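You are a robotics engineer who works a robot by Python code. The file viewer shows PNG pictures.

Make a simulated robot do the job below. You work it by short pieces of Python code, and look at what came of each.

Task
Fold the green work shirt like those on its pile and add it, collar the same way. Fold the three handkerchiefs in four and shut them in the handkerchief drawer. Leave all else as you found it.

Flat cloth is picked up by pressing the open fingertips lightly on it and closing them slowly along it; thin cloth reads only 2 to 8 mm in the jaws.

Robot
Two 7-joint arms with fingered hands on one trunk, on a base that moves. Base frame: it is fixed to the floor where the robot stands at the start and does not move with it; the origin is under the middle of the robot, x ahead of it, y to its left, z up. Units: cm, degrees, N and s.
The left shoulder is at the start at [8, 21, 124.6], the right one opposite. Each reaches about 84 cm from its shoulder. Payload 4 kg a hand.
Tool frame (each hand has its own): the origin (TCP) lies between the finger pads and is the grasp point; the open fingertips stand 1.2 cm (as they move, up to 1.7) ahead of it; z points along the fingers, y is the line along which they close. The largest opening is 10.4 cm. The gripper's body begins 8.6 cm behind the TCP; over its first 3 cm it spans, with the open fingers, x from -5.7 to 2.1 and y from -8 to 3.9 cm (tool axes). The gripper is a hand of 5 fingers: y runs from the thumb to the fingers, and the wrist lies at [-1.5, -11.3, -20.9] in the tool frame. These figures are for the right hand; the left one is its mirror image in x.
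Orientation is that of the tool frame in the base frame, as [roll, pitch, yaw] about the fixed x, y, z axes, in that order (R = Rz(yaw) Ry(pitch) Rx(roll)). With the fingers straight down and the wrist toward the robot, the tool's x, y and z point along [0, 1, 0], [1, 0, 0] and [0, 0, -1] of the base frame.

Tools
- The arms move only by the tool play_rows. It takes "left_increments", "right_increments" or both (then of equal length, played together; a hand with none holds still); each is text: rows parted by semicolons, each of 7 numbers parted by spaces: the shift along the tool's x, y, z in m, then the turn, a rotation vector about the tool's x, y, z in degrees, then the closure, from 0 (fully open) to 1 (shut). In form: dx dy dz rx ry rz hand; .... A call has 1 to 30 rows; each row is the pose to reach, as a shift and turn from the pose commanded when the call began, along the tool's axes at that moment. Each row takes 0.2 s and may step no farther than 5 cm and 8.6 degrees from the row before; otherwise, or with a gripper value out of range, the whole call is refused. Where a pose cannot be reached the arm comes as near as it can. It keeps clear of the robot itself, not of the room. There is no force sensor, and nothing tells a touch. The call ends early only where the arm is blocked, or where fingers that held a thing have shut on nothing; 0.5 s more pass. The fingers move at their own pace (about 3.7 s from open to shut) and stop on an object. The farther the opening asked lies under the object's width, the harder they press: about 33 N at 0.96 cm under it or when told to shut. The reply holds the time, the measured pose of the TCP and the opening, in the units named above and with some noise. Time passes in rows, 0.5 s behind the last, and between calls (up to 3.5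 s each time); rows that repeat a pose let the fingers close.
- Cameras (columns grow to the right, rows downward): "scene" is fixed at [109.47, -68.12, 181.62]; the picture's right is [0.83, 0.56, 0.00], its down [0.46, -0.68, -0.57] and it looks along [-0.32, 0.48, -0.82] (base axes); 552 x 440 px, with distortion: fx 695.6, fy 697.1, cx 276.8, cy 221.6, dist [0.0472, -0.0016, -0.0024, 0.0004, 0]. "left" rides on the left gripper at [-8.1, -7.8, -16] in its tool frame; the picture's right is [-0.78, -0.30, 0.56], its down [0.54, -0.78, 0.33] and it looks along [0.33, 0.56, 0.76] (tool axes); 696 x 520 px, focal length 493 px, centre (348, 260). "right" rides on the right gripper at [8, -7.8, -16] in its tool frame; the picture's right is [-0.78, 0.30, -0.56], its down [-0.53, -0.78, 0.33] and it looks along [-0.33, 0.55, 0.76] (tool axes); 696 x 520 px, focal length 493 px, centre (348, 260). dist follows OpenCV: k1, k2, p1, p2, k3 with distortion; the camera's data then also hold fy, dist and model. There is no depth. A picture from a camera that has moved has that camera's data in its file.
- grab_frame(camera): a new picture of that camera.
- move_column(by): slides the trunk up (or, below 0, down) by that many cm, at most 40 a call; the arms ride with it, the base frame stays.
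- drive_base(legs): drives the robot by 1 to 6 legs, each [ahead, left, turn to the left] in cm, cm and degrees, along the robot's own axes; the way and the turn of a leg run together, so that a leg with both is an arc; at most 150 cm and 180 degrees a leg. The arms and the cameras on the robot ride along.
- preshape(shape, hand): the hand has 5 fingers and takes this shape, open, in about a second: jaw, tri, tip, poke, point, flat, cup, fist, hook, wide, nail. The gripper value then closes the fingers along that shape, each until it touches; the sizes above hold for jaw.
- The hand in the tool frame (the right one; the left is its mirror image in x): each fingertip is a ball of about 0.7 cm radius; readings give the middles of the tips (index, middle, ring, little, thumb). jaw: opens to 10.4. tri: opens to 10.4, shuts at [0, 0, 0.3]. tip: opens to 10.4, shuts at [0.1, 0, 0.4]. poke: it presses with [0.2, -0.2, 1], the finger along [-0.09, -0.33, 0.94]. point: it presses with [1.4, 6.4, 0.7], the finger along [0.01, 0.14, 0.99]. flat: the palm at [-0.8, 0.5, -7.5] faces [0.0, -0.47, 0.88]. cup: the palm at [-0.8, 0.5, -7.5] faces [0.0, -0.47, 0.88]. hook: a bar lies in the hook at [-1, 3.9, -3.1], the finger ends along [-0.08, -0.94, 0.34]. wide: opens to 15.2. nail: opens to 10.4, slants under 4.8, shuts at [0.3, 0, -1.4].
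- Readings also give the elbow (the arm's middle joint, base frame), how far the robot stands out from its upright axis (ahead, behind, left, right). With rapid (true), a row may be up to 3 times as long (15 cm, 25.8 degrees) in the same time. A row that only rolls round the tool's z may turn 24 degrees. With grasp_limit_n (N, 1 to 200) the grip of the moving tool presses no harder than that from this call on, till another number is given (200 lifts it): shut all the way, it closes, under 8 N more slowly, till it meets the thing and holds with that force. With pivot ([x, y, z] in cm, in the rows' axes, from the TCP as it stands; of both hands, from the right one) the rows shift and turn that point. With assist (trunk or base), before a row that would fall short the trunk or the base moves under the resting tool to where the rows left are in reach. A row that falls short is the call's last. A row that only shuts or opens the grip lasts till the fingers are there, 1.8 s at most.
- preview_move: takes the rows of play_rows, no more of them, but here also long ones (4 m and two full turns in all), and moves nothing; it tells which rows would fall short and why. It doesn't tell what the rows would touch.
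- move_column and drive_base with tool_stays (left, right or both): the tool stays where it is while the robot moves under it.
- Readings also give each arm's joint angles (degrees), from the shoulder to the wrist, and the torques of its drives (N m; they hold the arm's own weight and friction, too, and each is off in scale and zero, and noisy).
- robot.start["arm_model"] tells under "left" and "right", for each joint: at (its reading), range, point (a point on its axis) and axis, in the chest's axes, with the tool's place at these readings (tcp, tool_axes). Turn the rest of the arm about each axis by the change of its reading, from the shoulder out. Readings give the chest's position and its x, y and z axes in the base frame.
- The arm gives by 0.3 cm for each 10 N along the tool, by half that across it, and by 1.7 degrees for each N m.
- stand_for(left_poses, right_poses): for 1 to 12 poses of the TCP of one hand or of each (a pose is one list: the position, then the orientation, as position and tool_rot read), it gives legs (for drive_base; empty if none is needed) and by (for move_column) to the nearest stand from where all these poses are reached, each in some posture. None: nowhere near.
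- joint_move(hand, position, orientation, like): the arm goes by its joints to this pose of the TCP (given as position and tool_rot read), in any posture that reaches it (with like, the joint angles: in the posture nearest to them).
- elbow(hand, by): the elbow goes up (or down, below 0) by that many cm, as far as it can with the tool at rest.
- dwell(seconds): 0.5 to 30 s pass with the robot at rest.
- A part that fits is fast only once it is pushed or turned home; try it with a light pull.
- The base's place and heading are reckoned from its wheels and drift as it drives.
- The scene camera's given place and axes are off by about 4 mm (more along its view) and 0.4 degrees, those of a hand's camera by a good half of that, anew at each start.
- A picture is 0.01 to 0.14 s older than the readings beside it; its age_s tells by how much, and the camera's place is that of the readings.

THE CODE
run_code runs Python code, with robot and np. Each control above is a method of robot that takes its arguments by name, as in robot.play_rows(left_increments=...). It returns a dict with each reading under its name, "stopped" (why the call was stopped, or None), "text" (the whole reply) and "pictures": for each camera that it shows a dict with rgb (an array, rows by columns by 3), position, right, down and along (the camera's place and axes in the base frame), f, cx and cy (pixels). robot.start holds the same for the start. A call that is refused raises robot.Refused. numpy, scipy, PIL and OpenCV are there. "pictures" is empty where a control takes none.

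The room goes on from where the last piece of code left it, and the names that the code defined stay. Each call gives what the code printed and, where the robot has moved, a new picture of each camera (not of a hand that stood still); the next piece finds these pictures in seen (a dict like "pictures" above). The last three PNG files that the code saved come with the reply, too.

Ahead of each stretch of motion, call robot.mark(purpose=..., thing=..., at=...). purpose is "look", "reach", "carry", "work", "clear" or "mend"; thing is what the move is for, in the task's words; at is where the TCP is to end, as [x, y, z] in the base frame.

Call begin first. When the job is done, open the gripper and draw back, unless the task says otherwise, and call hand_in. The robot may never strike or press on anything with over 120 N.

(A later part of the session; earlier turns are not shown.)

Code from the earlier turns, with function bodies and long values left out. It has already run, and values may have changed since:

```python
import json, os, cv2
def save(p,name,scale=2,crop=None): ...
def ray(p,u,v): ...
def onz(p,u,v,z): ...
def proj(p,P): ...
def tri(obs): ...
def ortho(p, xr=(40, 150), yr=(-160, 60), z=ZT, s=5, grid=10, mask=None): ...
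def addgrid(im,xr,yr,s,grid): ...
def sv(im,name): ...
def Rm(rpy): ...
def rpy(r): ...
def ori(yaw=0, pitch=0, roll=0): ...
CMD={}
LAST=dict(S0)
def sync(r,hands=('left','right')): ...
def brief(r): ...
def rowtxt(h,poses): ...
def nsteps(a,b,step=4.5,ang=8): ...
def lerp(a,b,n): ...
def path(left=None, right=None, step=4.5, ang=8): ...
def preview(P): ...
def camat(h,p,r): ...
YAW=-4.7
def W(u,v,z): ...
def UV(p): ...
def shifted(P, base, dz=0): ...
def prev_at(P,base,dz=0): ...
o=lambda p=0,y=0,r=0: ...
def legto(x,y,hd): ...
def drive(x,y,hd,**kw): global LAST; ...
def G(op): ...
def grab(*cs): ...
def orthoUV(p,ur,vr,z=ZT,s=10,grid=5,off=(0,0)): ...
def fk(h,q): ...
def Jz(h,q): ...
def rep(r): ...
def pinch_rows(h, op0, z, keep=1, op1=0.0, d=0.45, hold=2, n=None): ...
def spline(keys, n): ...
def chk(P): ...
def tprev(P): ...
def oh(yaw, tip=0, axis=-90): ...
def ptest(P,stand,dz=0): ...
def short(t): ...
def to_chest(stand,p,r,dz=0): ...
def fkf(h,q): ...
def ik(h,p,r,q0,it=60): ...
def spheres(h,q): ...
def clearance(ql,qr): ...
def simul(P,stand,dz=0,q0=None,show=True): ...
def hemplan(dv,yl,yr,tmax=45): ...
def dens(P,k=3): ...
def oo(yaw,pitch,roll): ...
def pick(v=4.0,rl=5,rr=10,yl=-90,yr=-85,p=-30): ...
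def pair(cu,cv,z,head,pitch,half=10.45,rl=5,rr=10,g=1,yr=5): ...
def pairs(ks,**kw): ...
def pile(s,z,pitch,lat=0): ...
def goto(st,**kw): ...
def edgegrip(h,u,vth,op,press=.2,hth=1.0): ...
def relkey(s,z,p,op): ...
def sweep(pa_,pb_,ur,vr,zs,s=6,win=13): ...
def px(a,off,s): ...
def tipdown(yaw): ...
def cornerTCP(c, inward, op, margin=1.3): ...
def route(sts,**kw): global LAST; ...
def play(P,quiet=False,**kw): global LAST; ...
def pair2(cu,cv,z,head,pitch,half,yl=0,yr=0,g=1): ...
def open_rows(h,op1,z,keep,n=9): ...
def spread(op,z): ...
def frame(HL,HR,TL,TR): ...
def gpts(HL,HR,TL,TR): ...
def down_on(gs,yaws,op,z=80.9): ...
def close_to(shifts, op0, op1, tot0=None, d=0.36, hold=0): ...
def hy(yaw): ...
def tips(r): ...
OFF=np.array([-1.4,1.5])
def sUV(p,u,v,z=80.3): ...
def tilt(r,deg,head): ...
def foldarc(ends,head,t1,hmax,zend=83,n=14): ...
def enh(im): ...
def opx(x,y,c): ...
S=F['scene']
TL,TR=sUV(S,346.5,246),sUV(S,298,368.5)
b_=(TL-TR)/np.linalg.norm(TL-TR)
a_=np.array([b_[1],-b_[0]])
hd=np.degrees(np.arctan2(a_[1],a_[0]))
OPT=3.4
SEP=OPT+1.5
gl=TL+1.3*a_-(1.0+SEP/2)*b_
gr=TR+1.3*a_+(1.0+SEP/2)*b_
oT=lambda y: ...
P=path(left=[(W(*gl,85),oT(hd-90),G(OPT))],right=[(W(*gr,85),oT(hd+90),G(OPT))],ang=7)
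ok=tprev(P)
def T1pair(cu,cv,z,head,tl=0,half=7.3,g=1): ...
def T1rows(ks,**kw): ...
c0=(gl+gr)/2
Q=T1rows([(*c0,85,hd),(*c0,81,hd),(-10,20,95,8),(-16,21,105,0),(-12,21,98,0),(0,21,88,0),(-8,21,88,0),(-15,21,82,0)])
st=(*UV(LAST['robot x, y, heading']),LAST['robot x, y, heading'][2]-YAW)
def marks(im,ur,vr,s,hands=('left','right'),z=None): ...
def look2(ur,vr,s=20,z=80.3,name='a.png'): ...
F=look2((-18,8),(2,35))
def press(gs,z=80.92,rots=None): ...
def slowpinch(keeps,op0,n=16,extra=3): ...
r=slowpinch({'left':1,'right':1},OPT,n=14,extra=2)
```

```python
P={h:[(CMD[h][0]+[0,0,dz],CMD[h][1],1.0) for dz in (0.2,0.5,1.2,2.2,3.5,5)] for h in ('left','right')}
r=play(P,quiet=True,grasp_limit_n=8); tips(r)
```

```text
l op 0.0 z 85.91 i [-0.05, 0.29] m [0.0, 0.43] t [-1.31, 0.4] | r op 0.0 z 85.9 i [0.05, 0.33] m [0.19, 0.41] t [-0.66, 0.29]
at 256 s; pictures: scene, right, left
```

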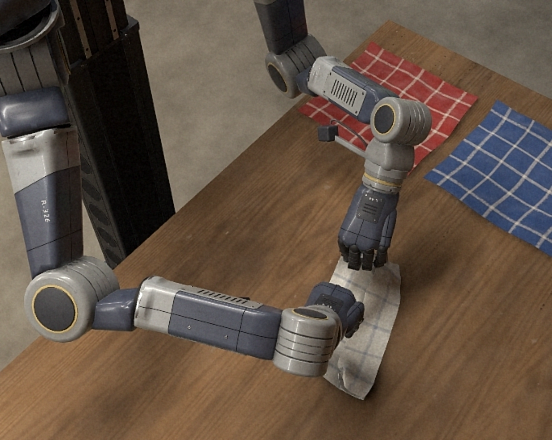

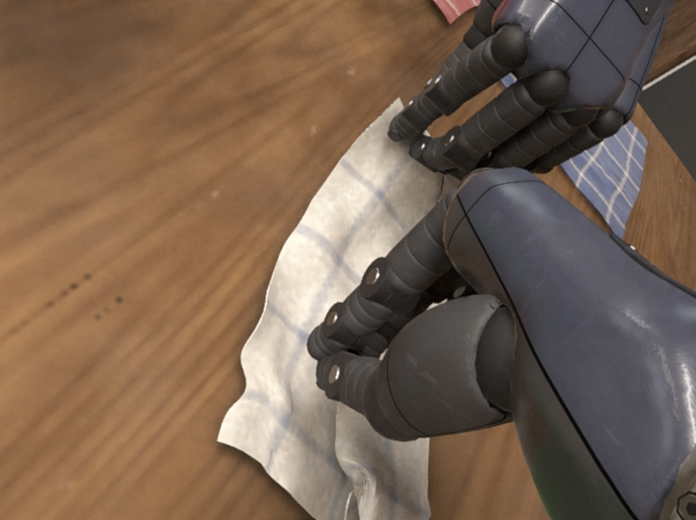

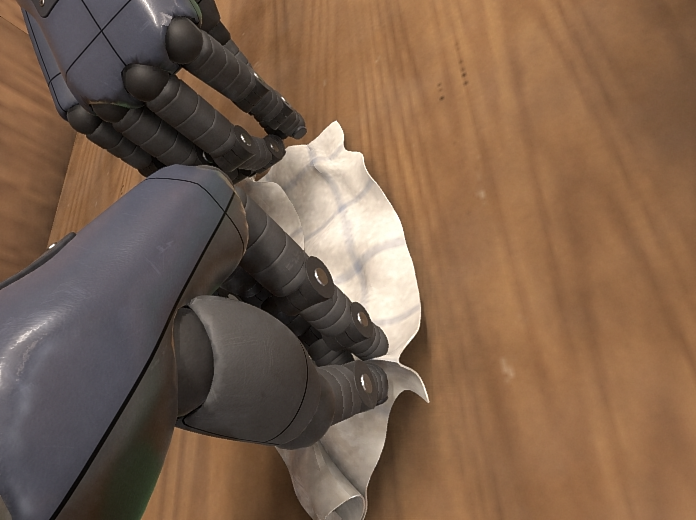

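```python
F=dict(seen)
cR=UV(onz(F['right'],218,440,80.5)); e2=UV(onz(F['right'],266,305,80.6)); print(cR,e2)
X,e=tri([(F['right'],218,440),(F['left'],336,120)]); print(UV(X),X[2],e)
OPT=4.0; SEP=OPT+1.5
bb=(e2-cR)/np.linalg.norm(e2-cR); aa=np.array([bb[1],-bb[0]]); yR=np.degrees(np.arctan2(bb[1],bb[0])); print(yR)
gr=cR+1.5*aa+(0.9+SEP/2)*bb
c=tuple(CMD['right'])
P={'right':lerp((c[0],c[1],1.0),(W(*gr,84.5),ori(YAW+yR,0),G(OPT)),8)}
assert tprev(P); r=play(P,quiet=True); tips(r)
F=look2((-18,8),(2,35))
```

```text
[-4.46  7.88] [-6.95 13.95]
[-4.5   7.77] 80.96 [0.06 0.06]
112.30413339928744
l op 0.0 z 85.85 i [-0.05, 0.29] m [0.0, 0.43] t [-1.31, 0.4] | r op 3.99 z 84.49 i [2.74, 0.46] m [2.71, 0.44] t [-2.82, 0.27]
at 258 s; pictures: scene, right, a.png
```

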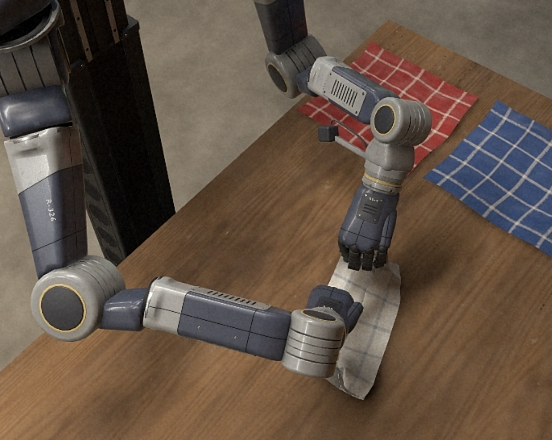

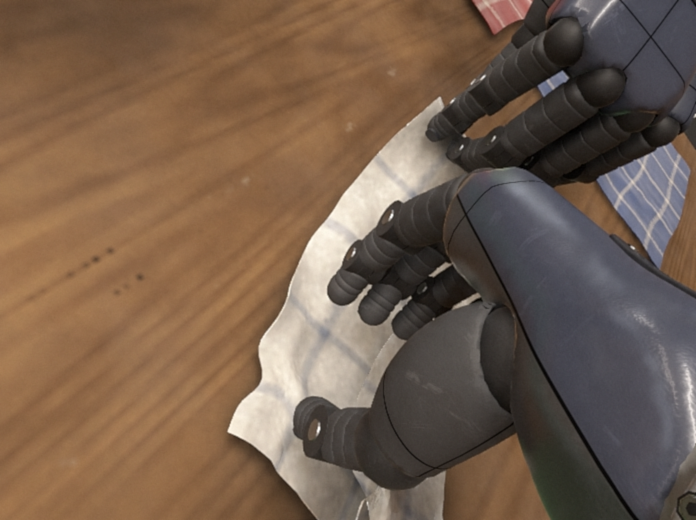

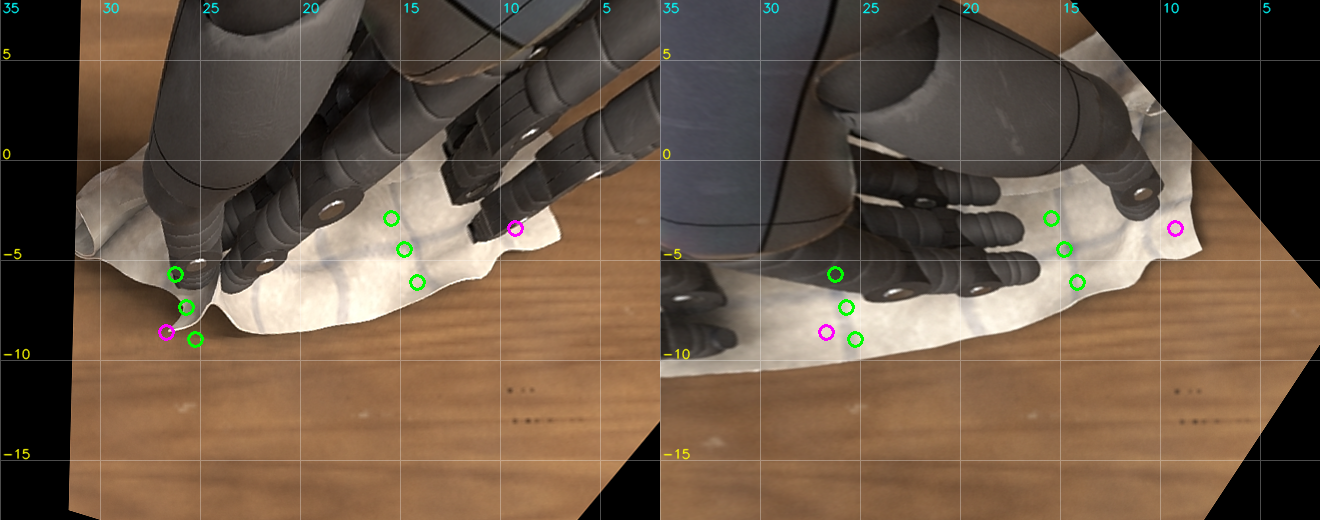

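```python
r=press({'right':gr},z=80.87,rots={'right':ori(YAW+yR,0.2)})
r=play({'right':pinch_rows('right',OPT,80.87,keep=.6,op1=2.2,d=.3,hold=1)},quiet=True,grasp_limit_n=4); tips(r)
```

```text
l op 0.0 z 85.85 i [-0.05, 0.29] m [0.0, 0.43] t [-1.31, 0.4] | r op 4.14 z 81.18 i [2.55, 0.35] m [2.71, 0.44] t [-2.92, 0.23]
l op 0.0 z 85.91 i [-0.05, 0.29] m [0.0, 0.43] t [-1.31, 0.4] | r op 2.34 z 81.13 i [1.6, 0.33] m [1.67, 0.33] t [-1.53, 0.12]
at 261 s; pictures: scene, right
```

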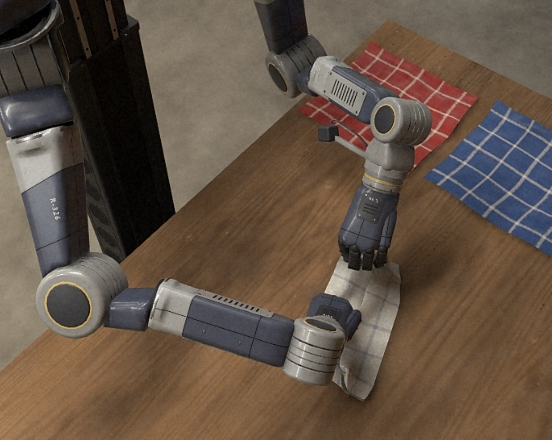

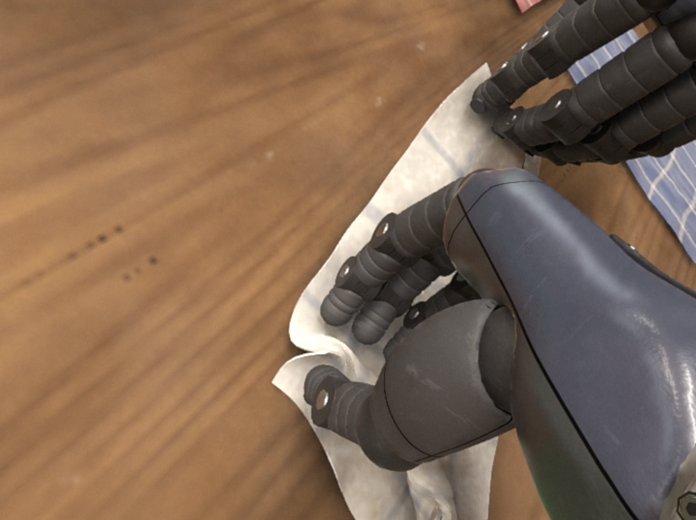

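```python
r=play({'right':pinch_rows('right',2.2,80.9,keep=.6,op1=0,d=.32,hold=4)},quiet=True,grasp_limit_n=6); tips(r)
c=tuple(CMD['right'])
r=play({'right':[(c[0]+[0,0,dz],c[1],1.0) for dz in (0.2,0.5,1.2,2.2,3.5,5)]},quiet=True,grasp_limit_n=8); tips(r)
print(UV(CMD['left'][0]),UV(CMD['right'][0]),np.linalg.norm(CMD['left'][0]-CMD['right'][0]))
```

```text
l op 0.0 z 85.9 i [-0.05, 0.29] m [0.0, 0.43] t [-1.31, 0.4] | r op 0.81 z 81.13 i [0.94, 0.24] m [0.95, 0.23] t [-0.73, 0.07]
l op 0.0 z 85.91 i [-0.05, 0.29] m [0.0, 0.43] t [-1.31, 0.4] | r op 0.75 z 85.9 i [0.94, 0.24] m [0.95, 0.23] t [-0.73, 0.07]
[-8.37 25.38] [-4.84 12.77] 13.095656446859621
at 265 s; pictures: scene, right
```

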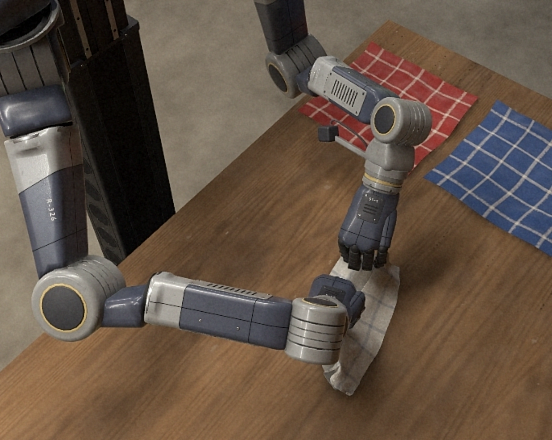

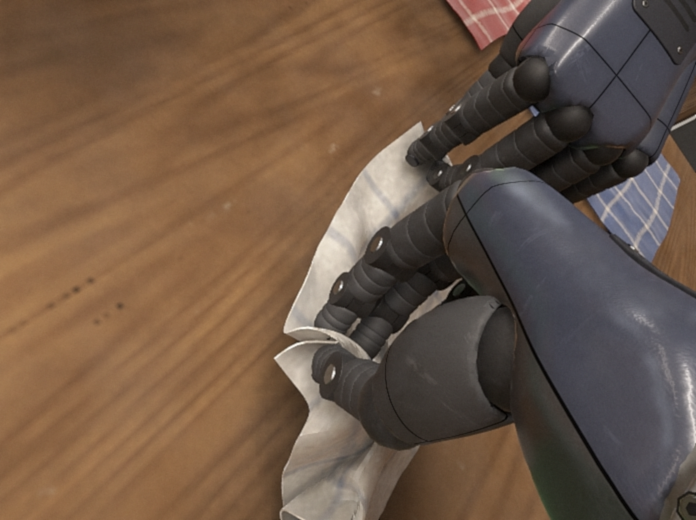

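```python
robot.mark(purpose='work',thing='white handkerchief, first fold',at=W(-17,28,82).round(1).tolist())
def T1pair(cu,cv,z,head,tl=0,half=7.3,g=1):
    c=np.array([cu,cv]); l=hy(head+90)
    return (W(*(c+half*l),z),tilt(ori(YAW+head-90,0),tl,head),g),(W(*(c-half*l),z),tilt(ori(YAW+head+90,0),tl,head),g)
a=T1pair(-7.5,19.5,93,12,0,7.0); b=T1pair(-12,20.5,101,5,-3,7.2); c=T1pair(-17,21,106,0,-8,7.2)
P=path(left=[a[0],b[0],c[0]],right=[a[1],b[1],c[1]],step=2)
chk(P); assert tprev(P); r=play(P,quiet=True); tips(r)
```

```text
left max step 1.79 max turn 1.77 min z 87.69
right max step 1.93 max turn 2.58 min z 87.68
l op 0.0 z 105.97 i [-0.05, 0.29] m [0.0, 0.43] t [-1.21, 0.43] | r op 0.72 z 105.96 i [0.94, 0.24] m [0.95, 0.23] t [-0.73, 0.07]
at 268 s; pictures: scene, right, left
```

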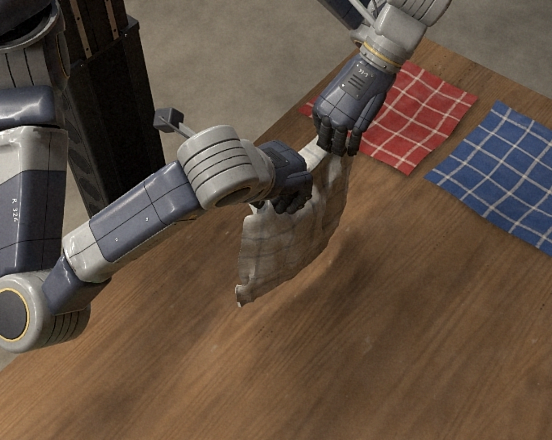

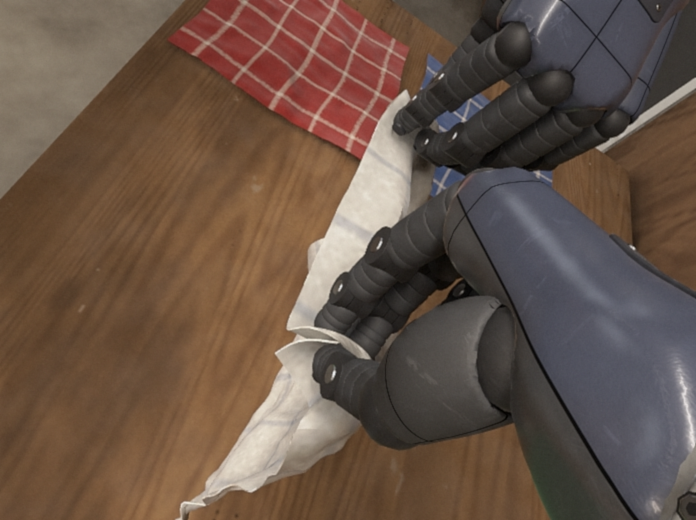

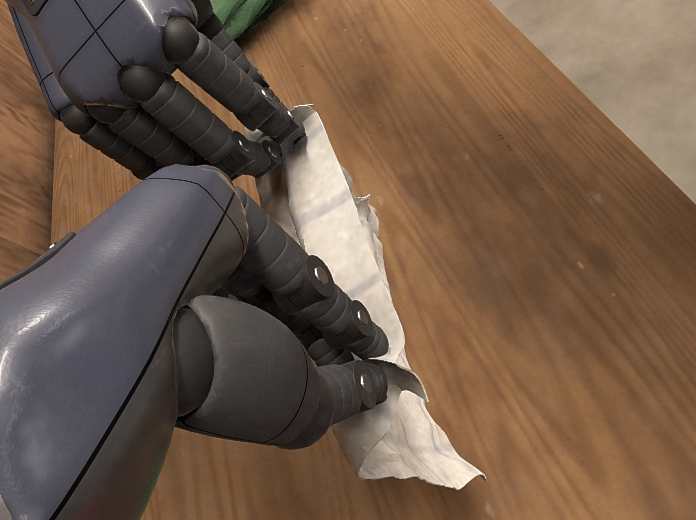

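```python
F=dict(seen); X,e=tri([(F['scene'],239,300),(F['right'],183,506)]); print(UV(X),X[2],e)
k=spline([(-17,21,106,0,-8),(-15,21,102,0,-4),(-10.5,21,97,0,0),(-5,21,92.5,0,0),(0,21,89,0,0)],18)
P=T1rows([tuple(x) for x in k],half=7.2)
chk(P); assert tprev(P); r=play(P,quiet=True); tips(r)
F=grab('scene','left','right')
sv(np.hstack([orthoUV(F[c],(-25,8),(3,38),z=80.4,s=13,off=(-OFF if c=='scene' else (0,0))) for c in ('scene','left','right')]),'a.png')
```

```text
[-16.49   8.06] 82.86 [0.38 0.38]
left max step 1.63 max turn 1.05 min z 89.0
right max step 1.63 max turn 1.05 min z 89.0
l op 0.0 z 88.91 i [-0.05, 0.29] m [0.09, 0.45] t [-1.21, 0.43] | r op 0.72 z 88.98 i [0.94, 0.24] m [0.95, 0.23] t [-0.73, 0.07]
at 274 s; pictures: scene, right, left, a.png
```

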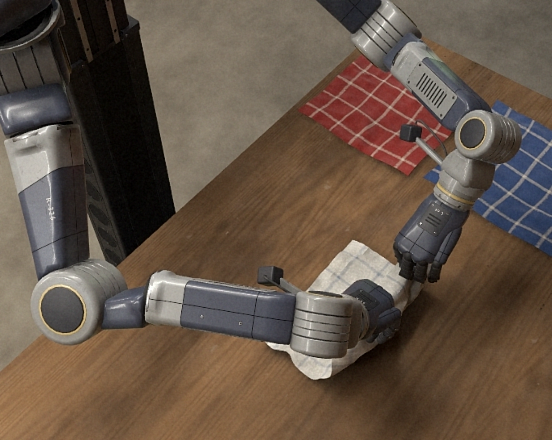

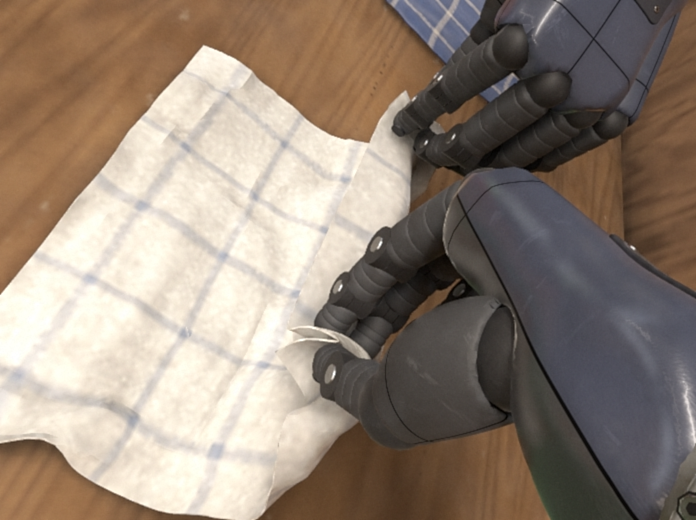

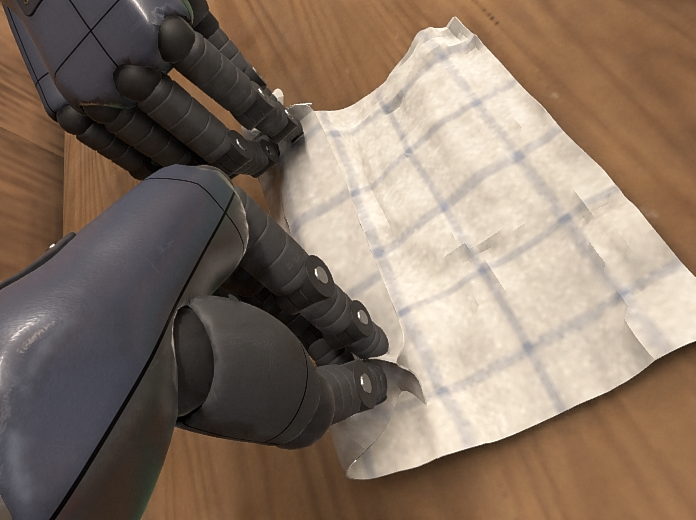

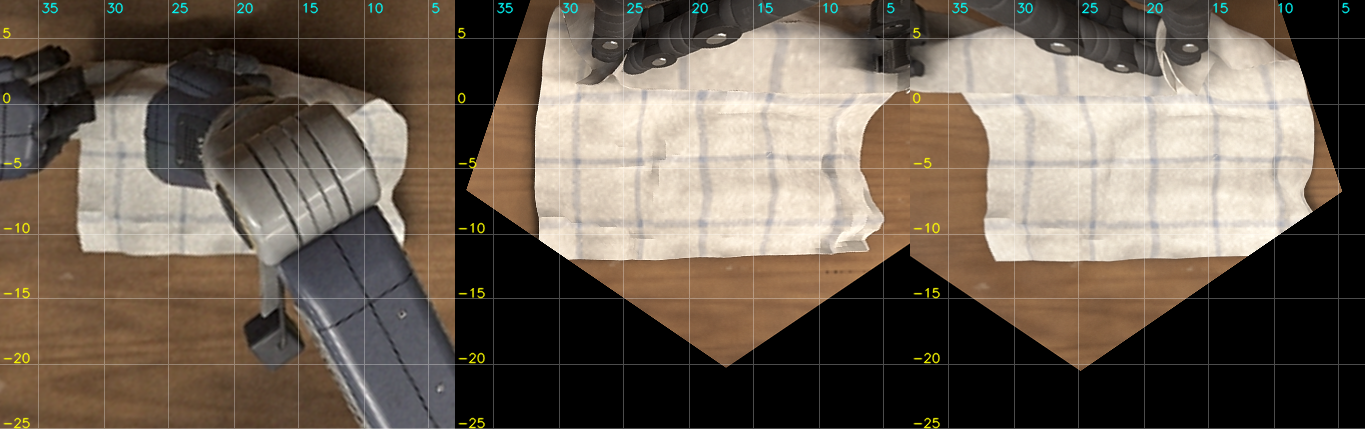

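```python
k=spline([(0,21,89,0,0),(-3.5,20.7,88,0,0),(-7.5,20.3,85.5,0,0),(-10.5,20.1,82,0,0)],12)
P=T1rows([tuple(x) for x in k],half=7.2)
chk(P); assert tprev(P); r=play(P,quiet=True); tips(r)
F=grab('scene','left','right')
sv(np.hstack([orthoUV(F[c],(-20,8),(3,38),z=80.5,s=13,off=(-OFF if c=='scene' else (0,0))) for c in ('scene','left','right')]),'a.png')
```

```text
left max step 1.23 max turn 0.0 min z 82.0
right max step 1.23 max turn 0.0 min z 82.0
l op 0.0 z 81.93 i [-0.05, 0.29] m [0.09, 0.45] t [-1.21, 0.43] | r op 0.72 z 82.0 i [0.94, 0.24] m [0.95, 0.23] t [-0.73, 0.07]
at 277 s; pictures: scene, right, left, a.png
```

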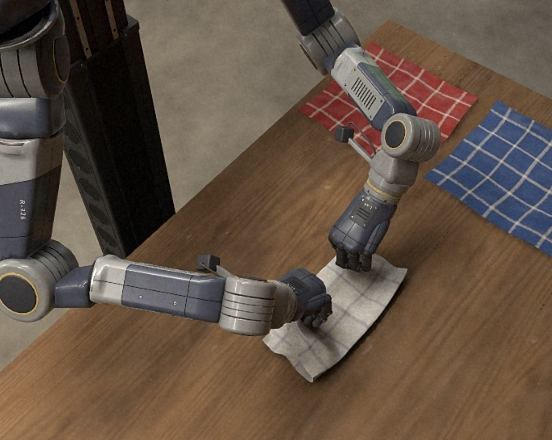

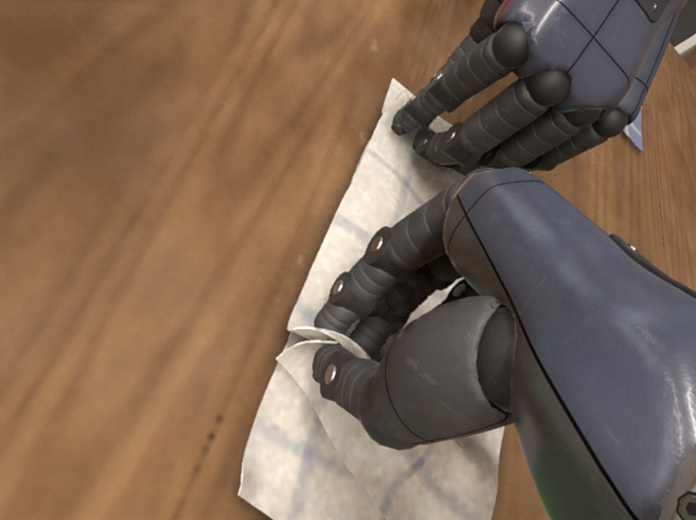

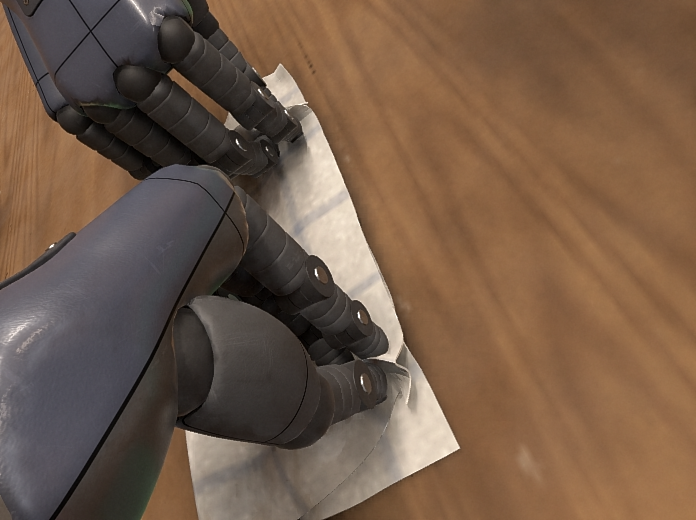

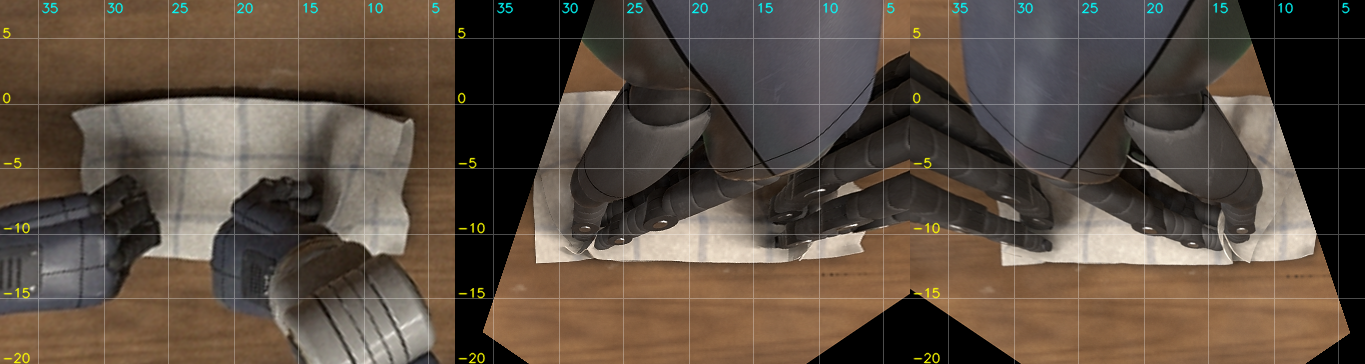

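```python
robot.mark(purpose='clear',thing='white handkerchief',at=W(-10,30,88).round(1).tolist())
P={}
for h,op1 in (('left',4.4),('right',5.6)):
    p0,r0,_=CMD[h]; y=r0.apply([0,1,0]); y[2]=0; y/=np.linalg.norm(y); op0=0.0 if h=='left' else .7
    P[h]=[(np.r_[p0[:2],81.15],r0,1.0)]
    for k in range(1,12):
        op=op0+(op1-op0)*k/11; P[h].append((np.r_[(p0-y*(op-op0)/2)[:2],81.15],r0,G(op)))
    p,_,g=P[h][-1]; P[h]+=[(p+[0,0,dz],r0,g) for dz in (0,1,3,6)]
assert tprev(P); r=play(P,quiet=True,grasp_limit_n=8); tips(r)
F=grab('scene','left','right')
sv(np.hstack([orthoUV(F[c],(-20,8),(3,38),z=80.5,s=13,off=(-OFF if c=='scene' else (0,0))) for c in ('scene','left','right')]),'a.png')
```

```text
l op 4.44 z 87.09 i [2.9, 0.39] m [2.85, 0.38] t [-2.98, 0.27] | r op 5.64 z 87.18 i [3.45, 0.43] m [3.5, 0.42] t [-3.63, 0.33]
at 281 s; pictures: scene, right, left, a.png
```

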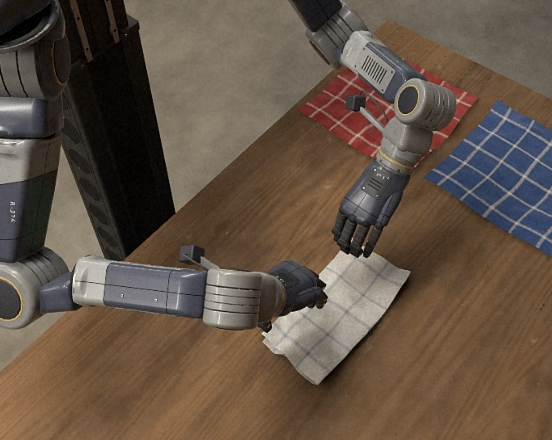

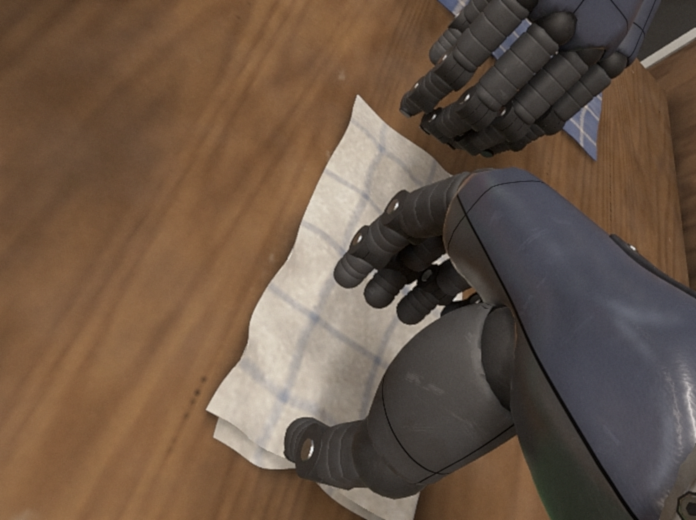

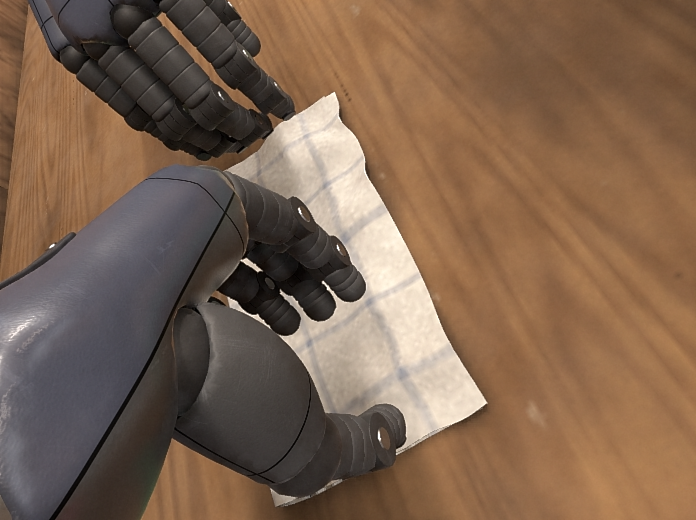

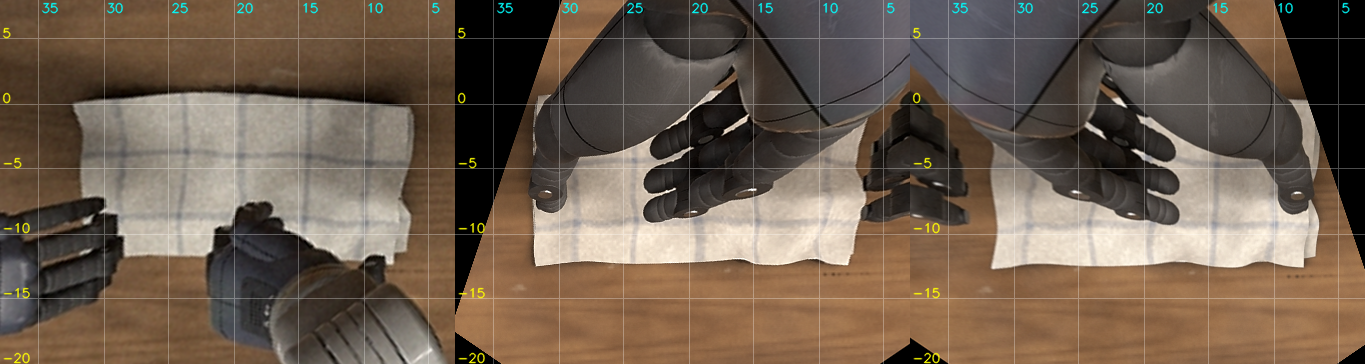

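```python
robot.mark(purpose='reach',thing='white handkerchief, left end',at=W(-6,30,81).round(1).tolist())
OP2=5.0
P=path(left=[(W(-6,30.0,85.5),ori(YAW,0.2),G(OP2))],right=[(W(-18,-10,92),ori(YAW+15,0),G(4))])
assert tprev(P); r=play(P,quiet=True); tips(r)
F=grab('left'); sv(marks(orthoUV(F['left'],(-18,6),(10,40),z=80.5,s=28),(-18,6),(10,40),28,('left',)),'a.png')
```

```text
l op 4.92 z 85.44 i [3.26, 0.4] m [3.2, 0.41] t [-3.17, 0.33] | r op 4.02 z 92.0 i [2.77, 0.44] m [2.74, 0.41] t [-2.85, 0.26]
at 284 s; pictures: scene, right, left, a.png
```

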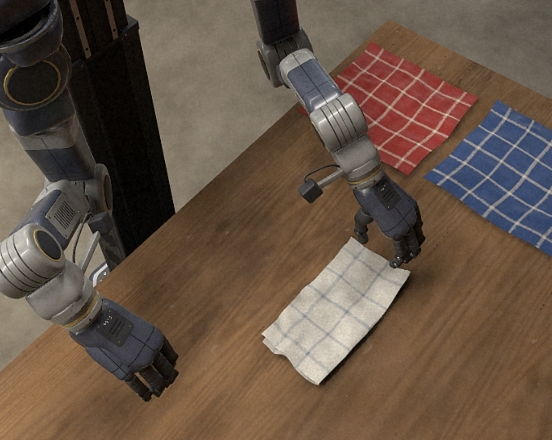

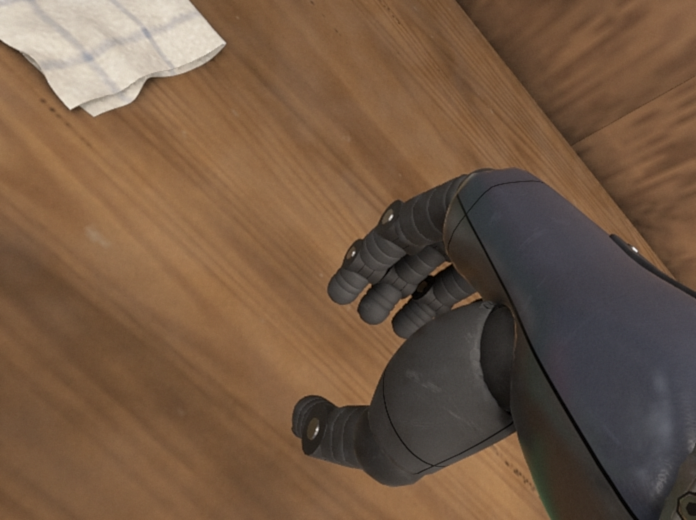

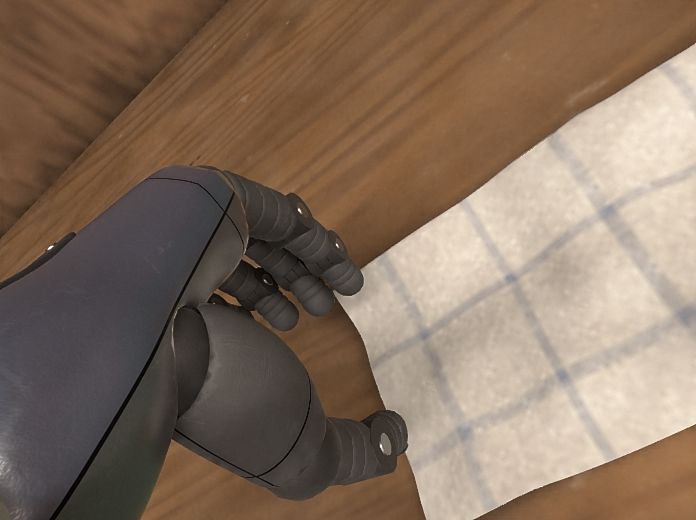

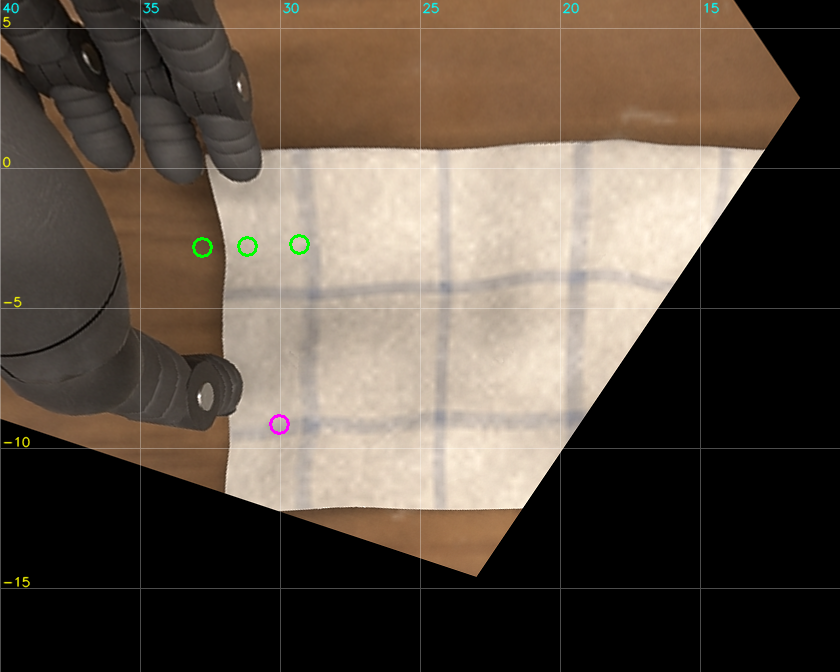

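```python
r=press({'left':(-5.9,30.25)},z=80.95)
robot.mark(purpose='work',thing='white handkerchief, second fold',at=W(-6,26,82).round(1).tolist())
r=play({'left':pinch_rows('left',OP2,80.95,keep=0,op1=2.3,d=.3,hold=1)},quiet=True,grasp_limit_n=4); tips(r)
```

```text
l op 4.98 z 81.28 i [3.26, 0.4] m [3.02, 0.43] t [-3.31, 0.34] | r op 4.05 z 92.0 i [2.77, 0.44] m [2.74, 0.41] t [-2.85, 0.26]
l op 2.55 z 81.24 i [1.82, 0.25] m [1.96, 0.27] t [-1.56, 0.21] | r op 4.05 z 91.99 i [2.77, 0.44] m [2.74, 0.41] t [-2.85, 0.26]
at 288 s; pictures: scene, left
```

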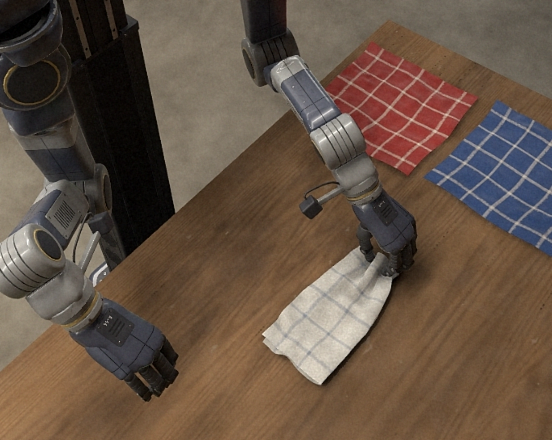

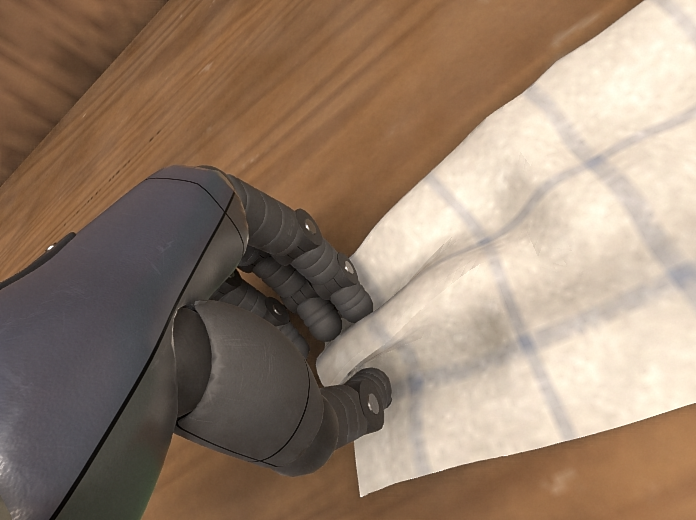

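```python
r=play({'left':pinch_rows('left',2.3,81.0,keep=0,op1=0,d=.32,hold=4)},quiet=True,grasp_limit_n=6); tips(r)
o0=ori(YAW,0.2)
k=spline([(30.25,81),(29.8,84),(28,90),(25,96)],10)
r=play({'left':[(W(-5.9,v,z),o0,1.0) for v,z in k]},quiet=True,grasp_limit_n=8); tips(r)
```

```text
l op 1.29 z 81.19 i [1.12, 0.29] m [1.18, 0.25] t [-0.8, 0.12] | r op 4.05 z 92.01 i [2.77, 0.44] m [2.74, 0.41] t [-2.85, 0.26]
l op 0.63 z 96.03 i [1.09, 0.42] m [0.9, 0.28] t [-0.5, 0.09] | r op 4.05 z 92.01 i [2.77, 0.44] m [2.74, 0.41] t [-2.85, 0.26]
at 293 s; pictures: scene, left
```

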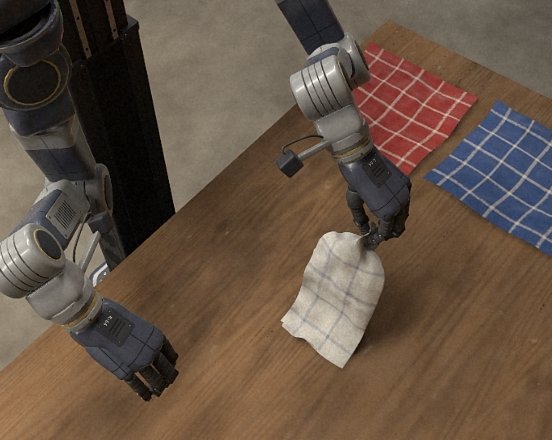

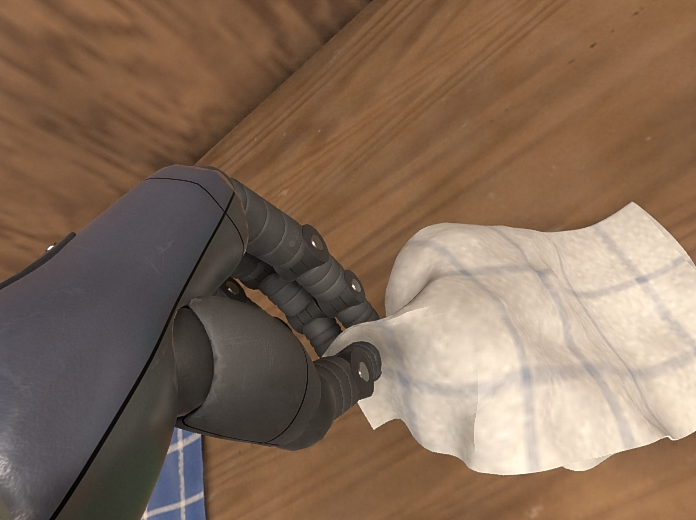

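```python
k=list(spline([(25,96),(25.5,101),(27,105.5)],5))+list(spline([(27,105.5),(24,103),(19.5,99.5),(14,95),(9,90.5)],16))
P={'left':[(W(-5.9,v,z),o0,1.0) for v,z in k]}
chk(P); assert tprev(P); r=play(P,quiet=True); tips(r)
F=grab('scene','left','right')
sv(np.hstack([orthoUV(F[c],(-20,8),(-5,30),z=80.5,s=13,off=(-OFF if c=='scene' else (0,0))) for c in ('scene','left','right')]),'a.png')
```

```text
left max step 2.05 max turn 0.0 min z 90.5
l op 0.63 z 90.46 i [1.09, 0.42] m [0.9, 0.28] t [-0.5, 0.09] | r op 4.05 z 91.98 i [2.77, 0.44] m [2.74, 0.41] t [-2.85, 0.26]
at 298 s; pictures: scene, left, a.png
```

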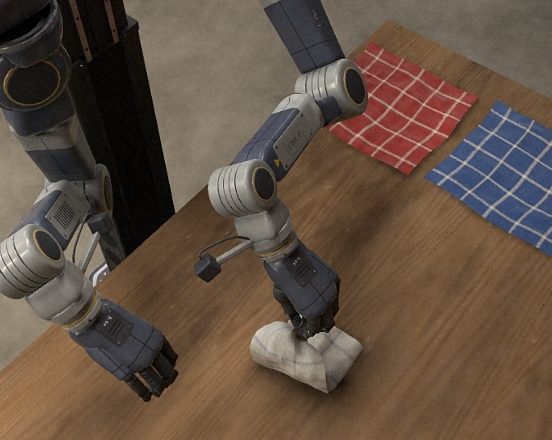

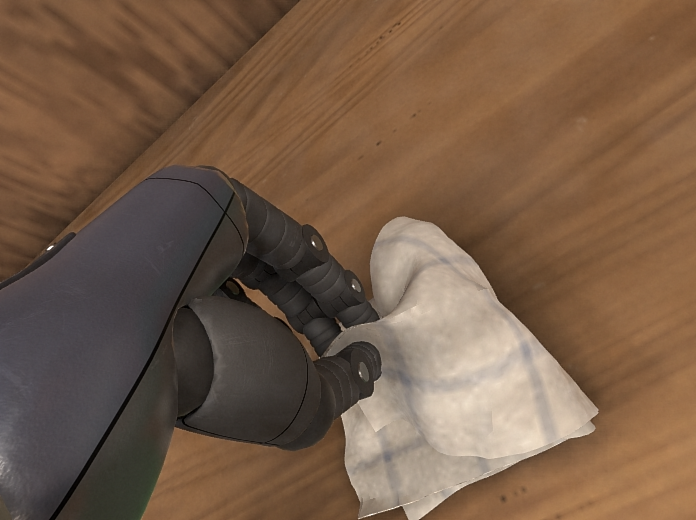

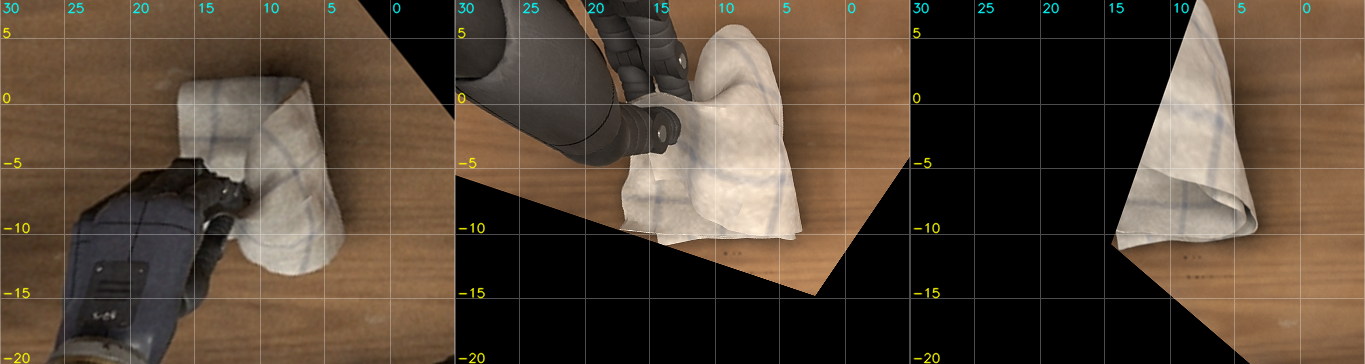

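```python
k=spline([(-5.9,9,90.5),(-5,11.8,88),(-4.4,13.8,85),(-4.2,14.8,82.2)],9)
r=play({'left':[(W(*x),o0,1.0) for x in k]},quiet=True); tips(r)
F=grab('scene','left','right')
sv(np.hstack([orthoUV(F[c],(-20,8),(-5,30),z=80.6,s=13,off=(-OFF if c=='scene' else (0,0))) for c in ('scene','left','right')]),'a.png')
```

```text
l op 0.66 z 82.18 i [1.09, 0.42] m [0.9, 0.28] t [-0.5, 0.09] | r op 4.05 z 91.99 i [2.77, 0.44] m [2.74, 0.41] t [-2.85, 0.26]
at 301 s; pictures: scene, left, a.png
```

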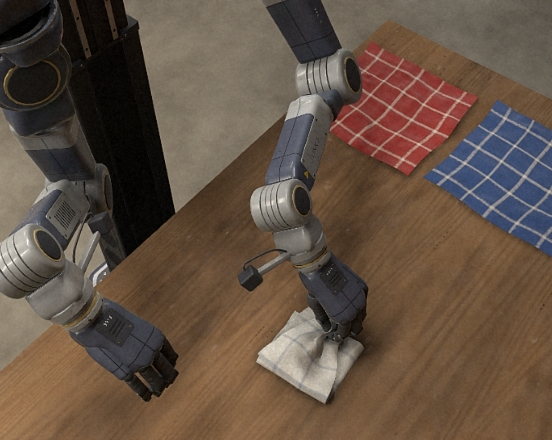

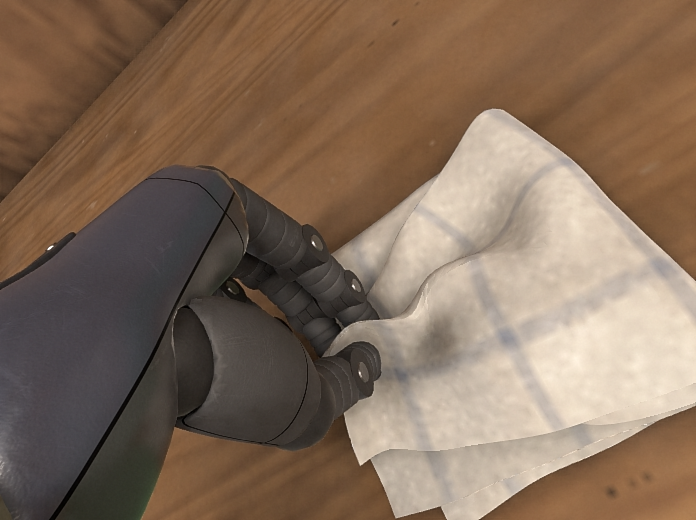

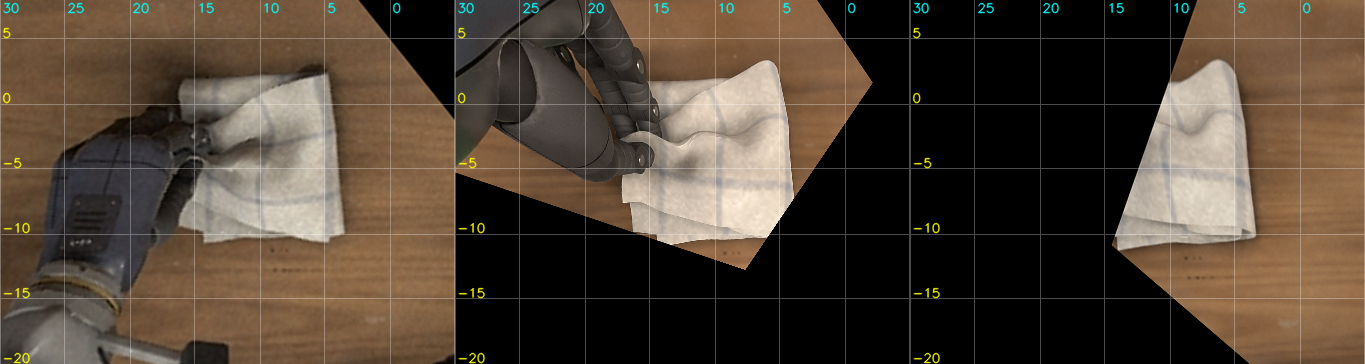

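```python
robot.mark(purpose='clear',thing='white handkerchief',at=W(-4,15,88).round(1).tolist())
rows=[(W(-4.2,14.8,81.35),o0,1.0)]
for k in range(1,13): rows.append((W(-4.2+.5*k/12,14.8,81.35),o0,G(.6+5.6*k/12)))
p,_,g=rows[-1]; rows+=[(p+[0,0,dz],o0,g) for dz in (0,1,3,6)]
r=play({'left':rows},quiet=True); tips(r)
F=grab('scene','left','right')
sv(np.hstack([orthoUV(F[c],(-16,8),(-2,24),z=80.6,s=24,off=(-OFF if c=='scene' else (0,0))) for c in ('scene','left')]),'a.png')
```

```text
l op 6.03 z 87.35 i [3.81, 0.46] m [3.82, 0.43] t [-3.92, 0.26] | r op 4.05 z 91.99 i [2.77, 0.44] m [2.74, 0.41] t [-2.85, 0.26]
at 305 s; pictures: scene, left, a.png
```

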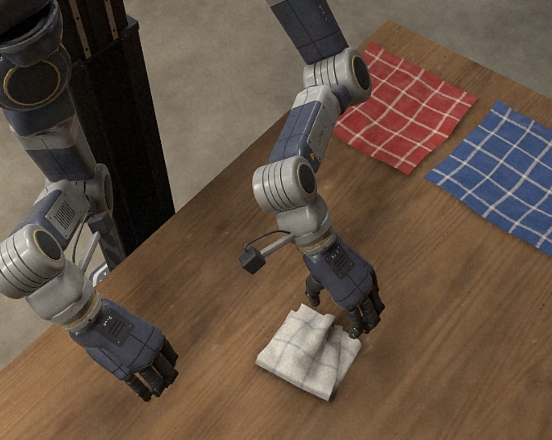

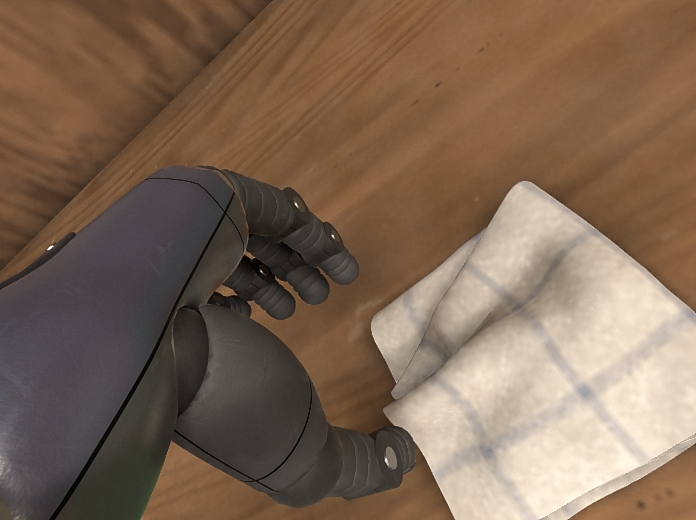

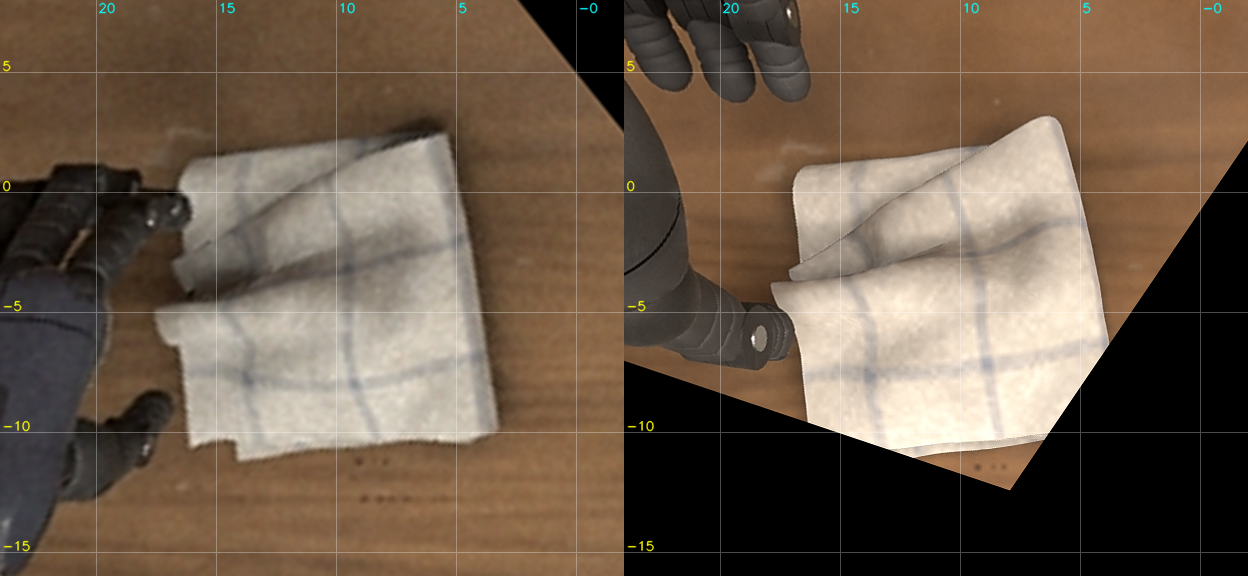

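```python
robot.mark(purpose='work',thing='white handkerchief, smooth out the ruck',at=W(-3,14,81.3).round(1).tolist())
def stroke(h,th,yd,op0,op1,z,pitch=-.6,n_in=4):
    d=hy(yd); r_=ori(YAW+yd,pitch); th=np.array(th)
    f=lambda op,z: (W(*(th+d*(op+1.5)/2),z),r_,G(op))
    rows=lerp(tuple(CMD[h]),f(op0,z+3),n_in)+[f(op0,z+1.5),f(op0,z+.5),f(op0,z)]
    rows+=[f(op,z) for op in np.linspace(op0,op1,int(np.ceil((op1-op0)/.45))+1)[1:]]
    rows+=[f(op1,z+dz) for dz in (0,1,3,6)]
    return rows
r=play({'left':stroke('left',(-8,13.9),0,3.9,8.0,81.2)},quiet=True); tips(r)
F=grab('scene','left','right')
sv(np.hstack([orthoUV(F[c],(-16,8),(-2,24),z=80.6,s=24,off=(-OFF if c=='scene' else (0,0))) for c in ('scene','left')]),'a.png')
```

```text
l op 7.86 z 87.21 i [4.73, 0.47] m [4.66, 0.36] t [-4.75, 0.29] | r op 4.05 z 91.99 i [2.77, 0.44] m [2.74, 0.41] t [-2.85, 0.26]
at 310 s; pictures: scene, left, a.png
```

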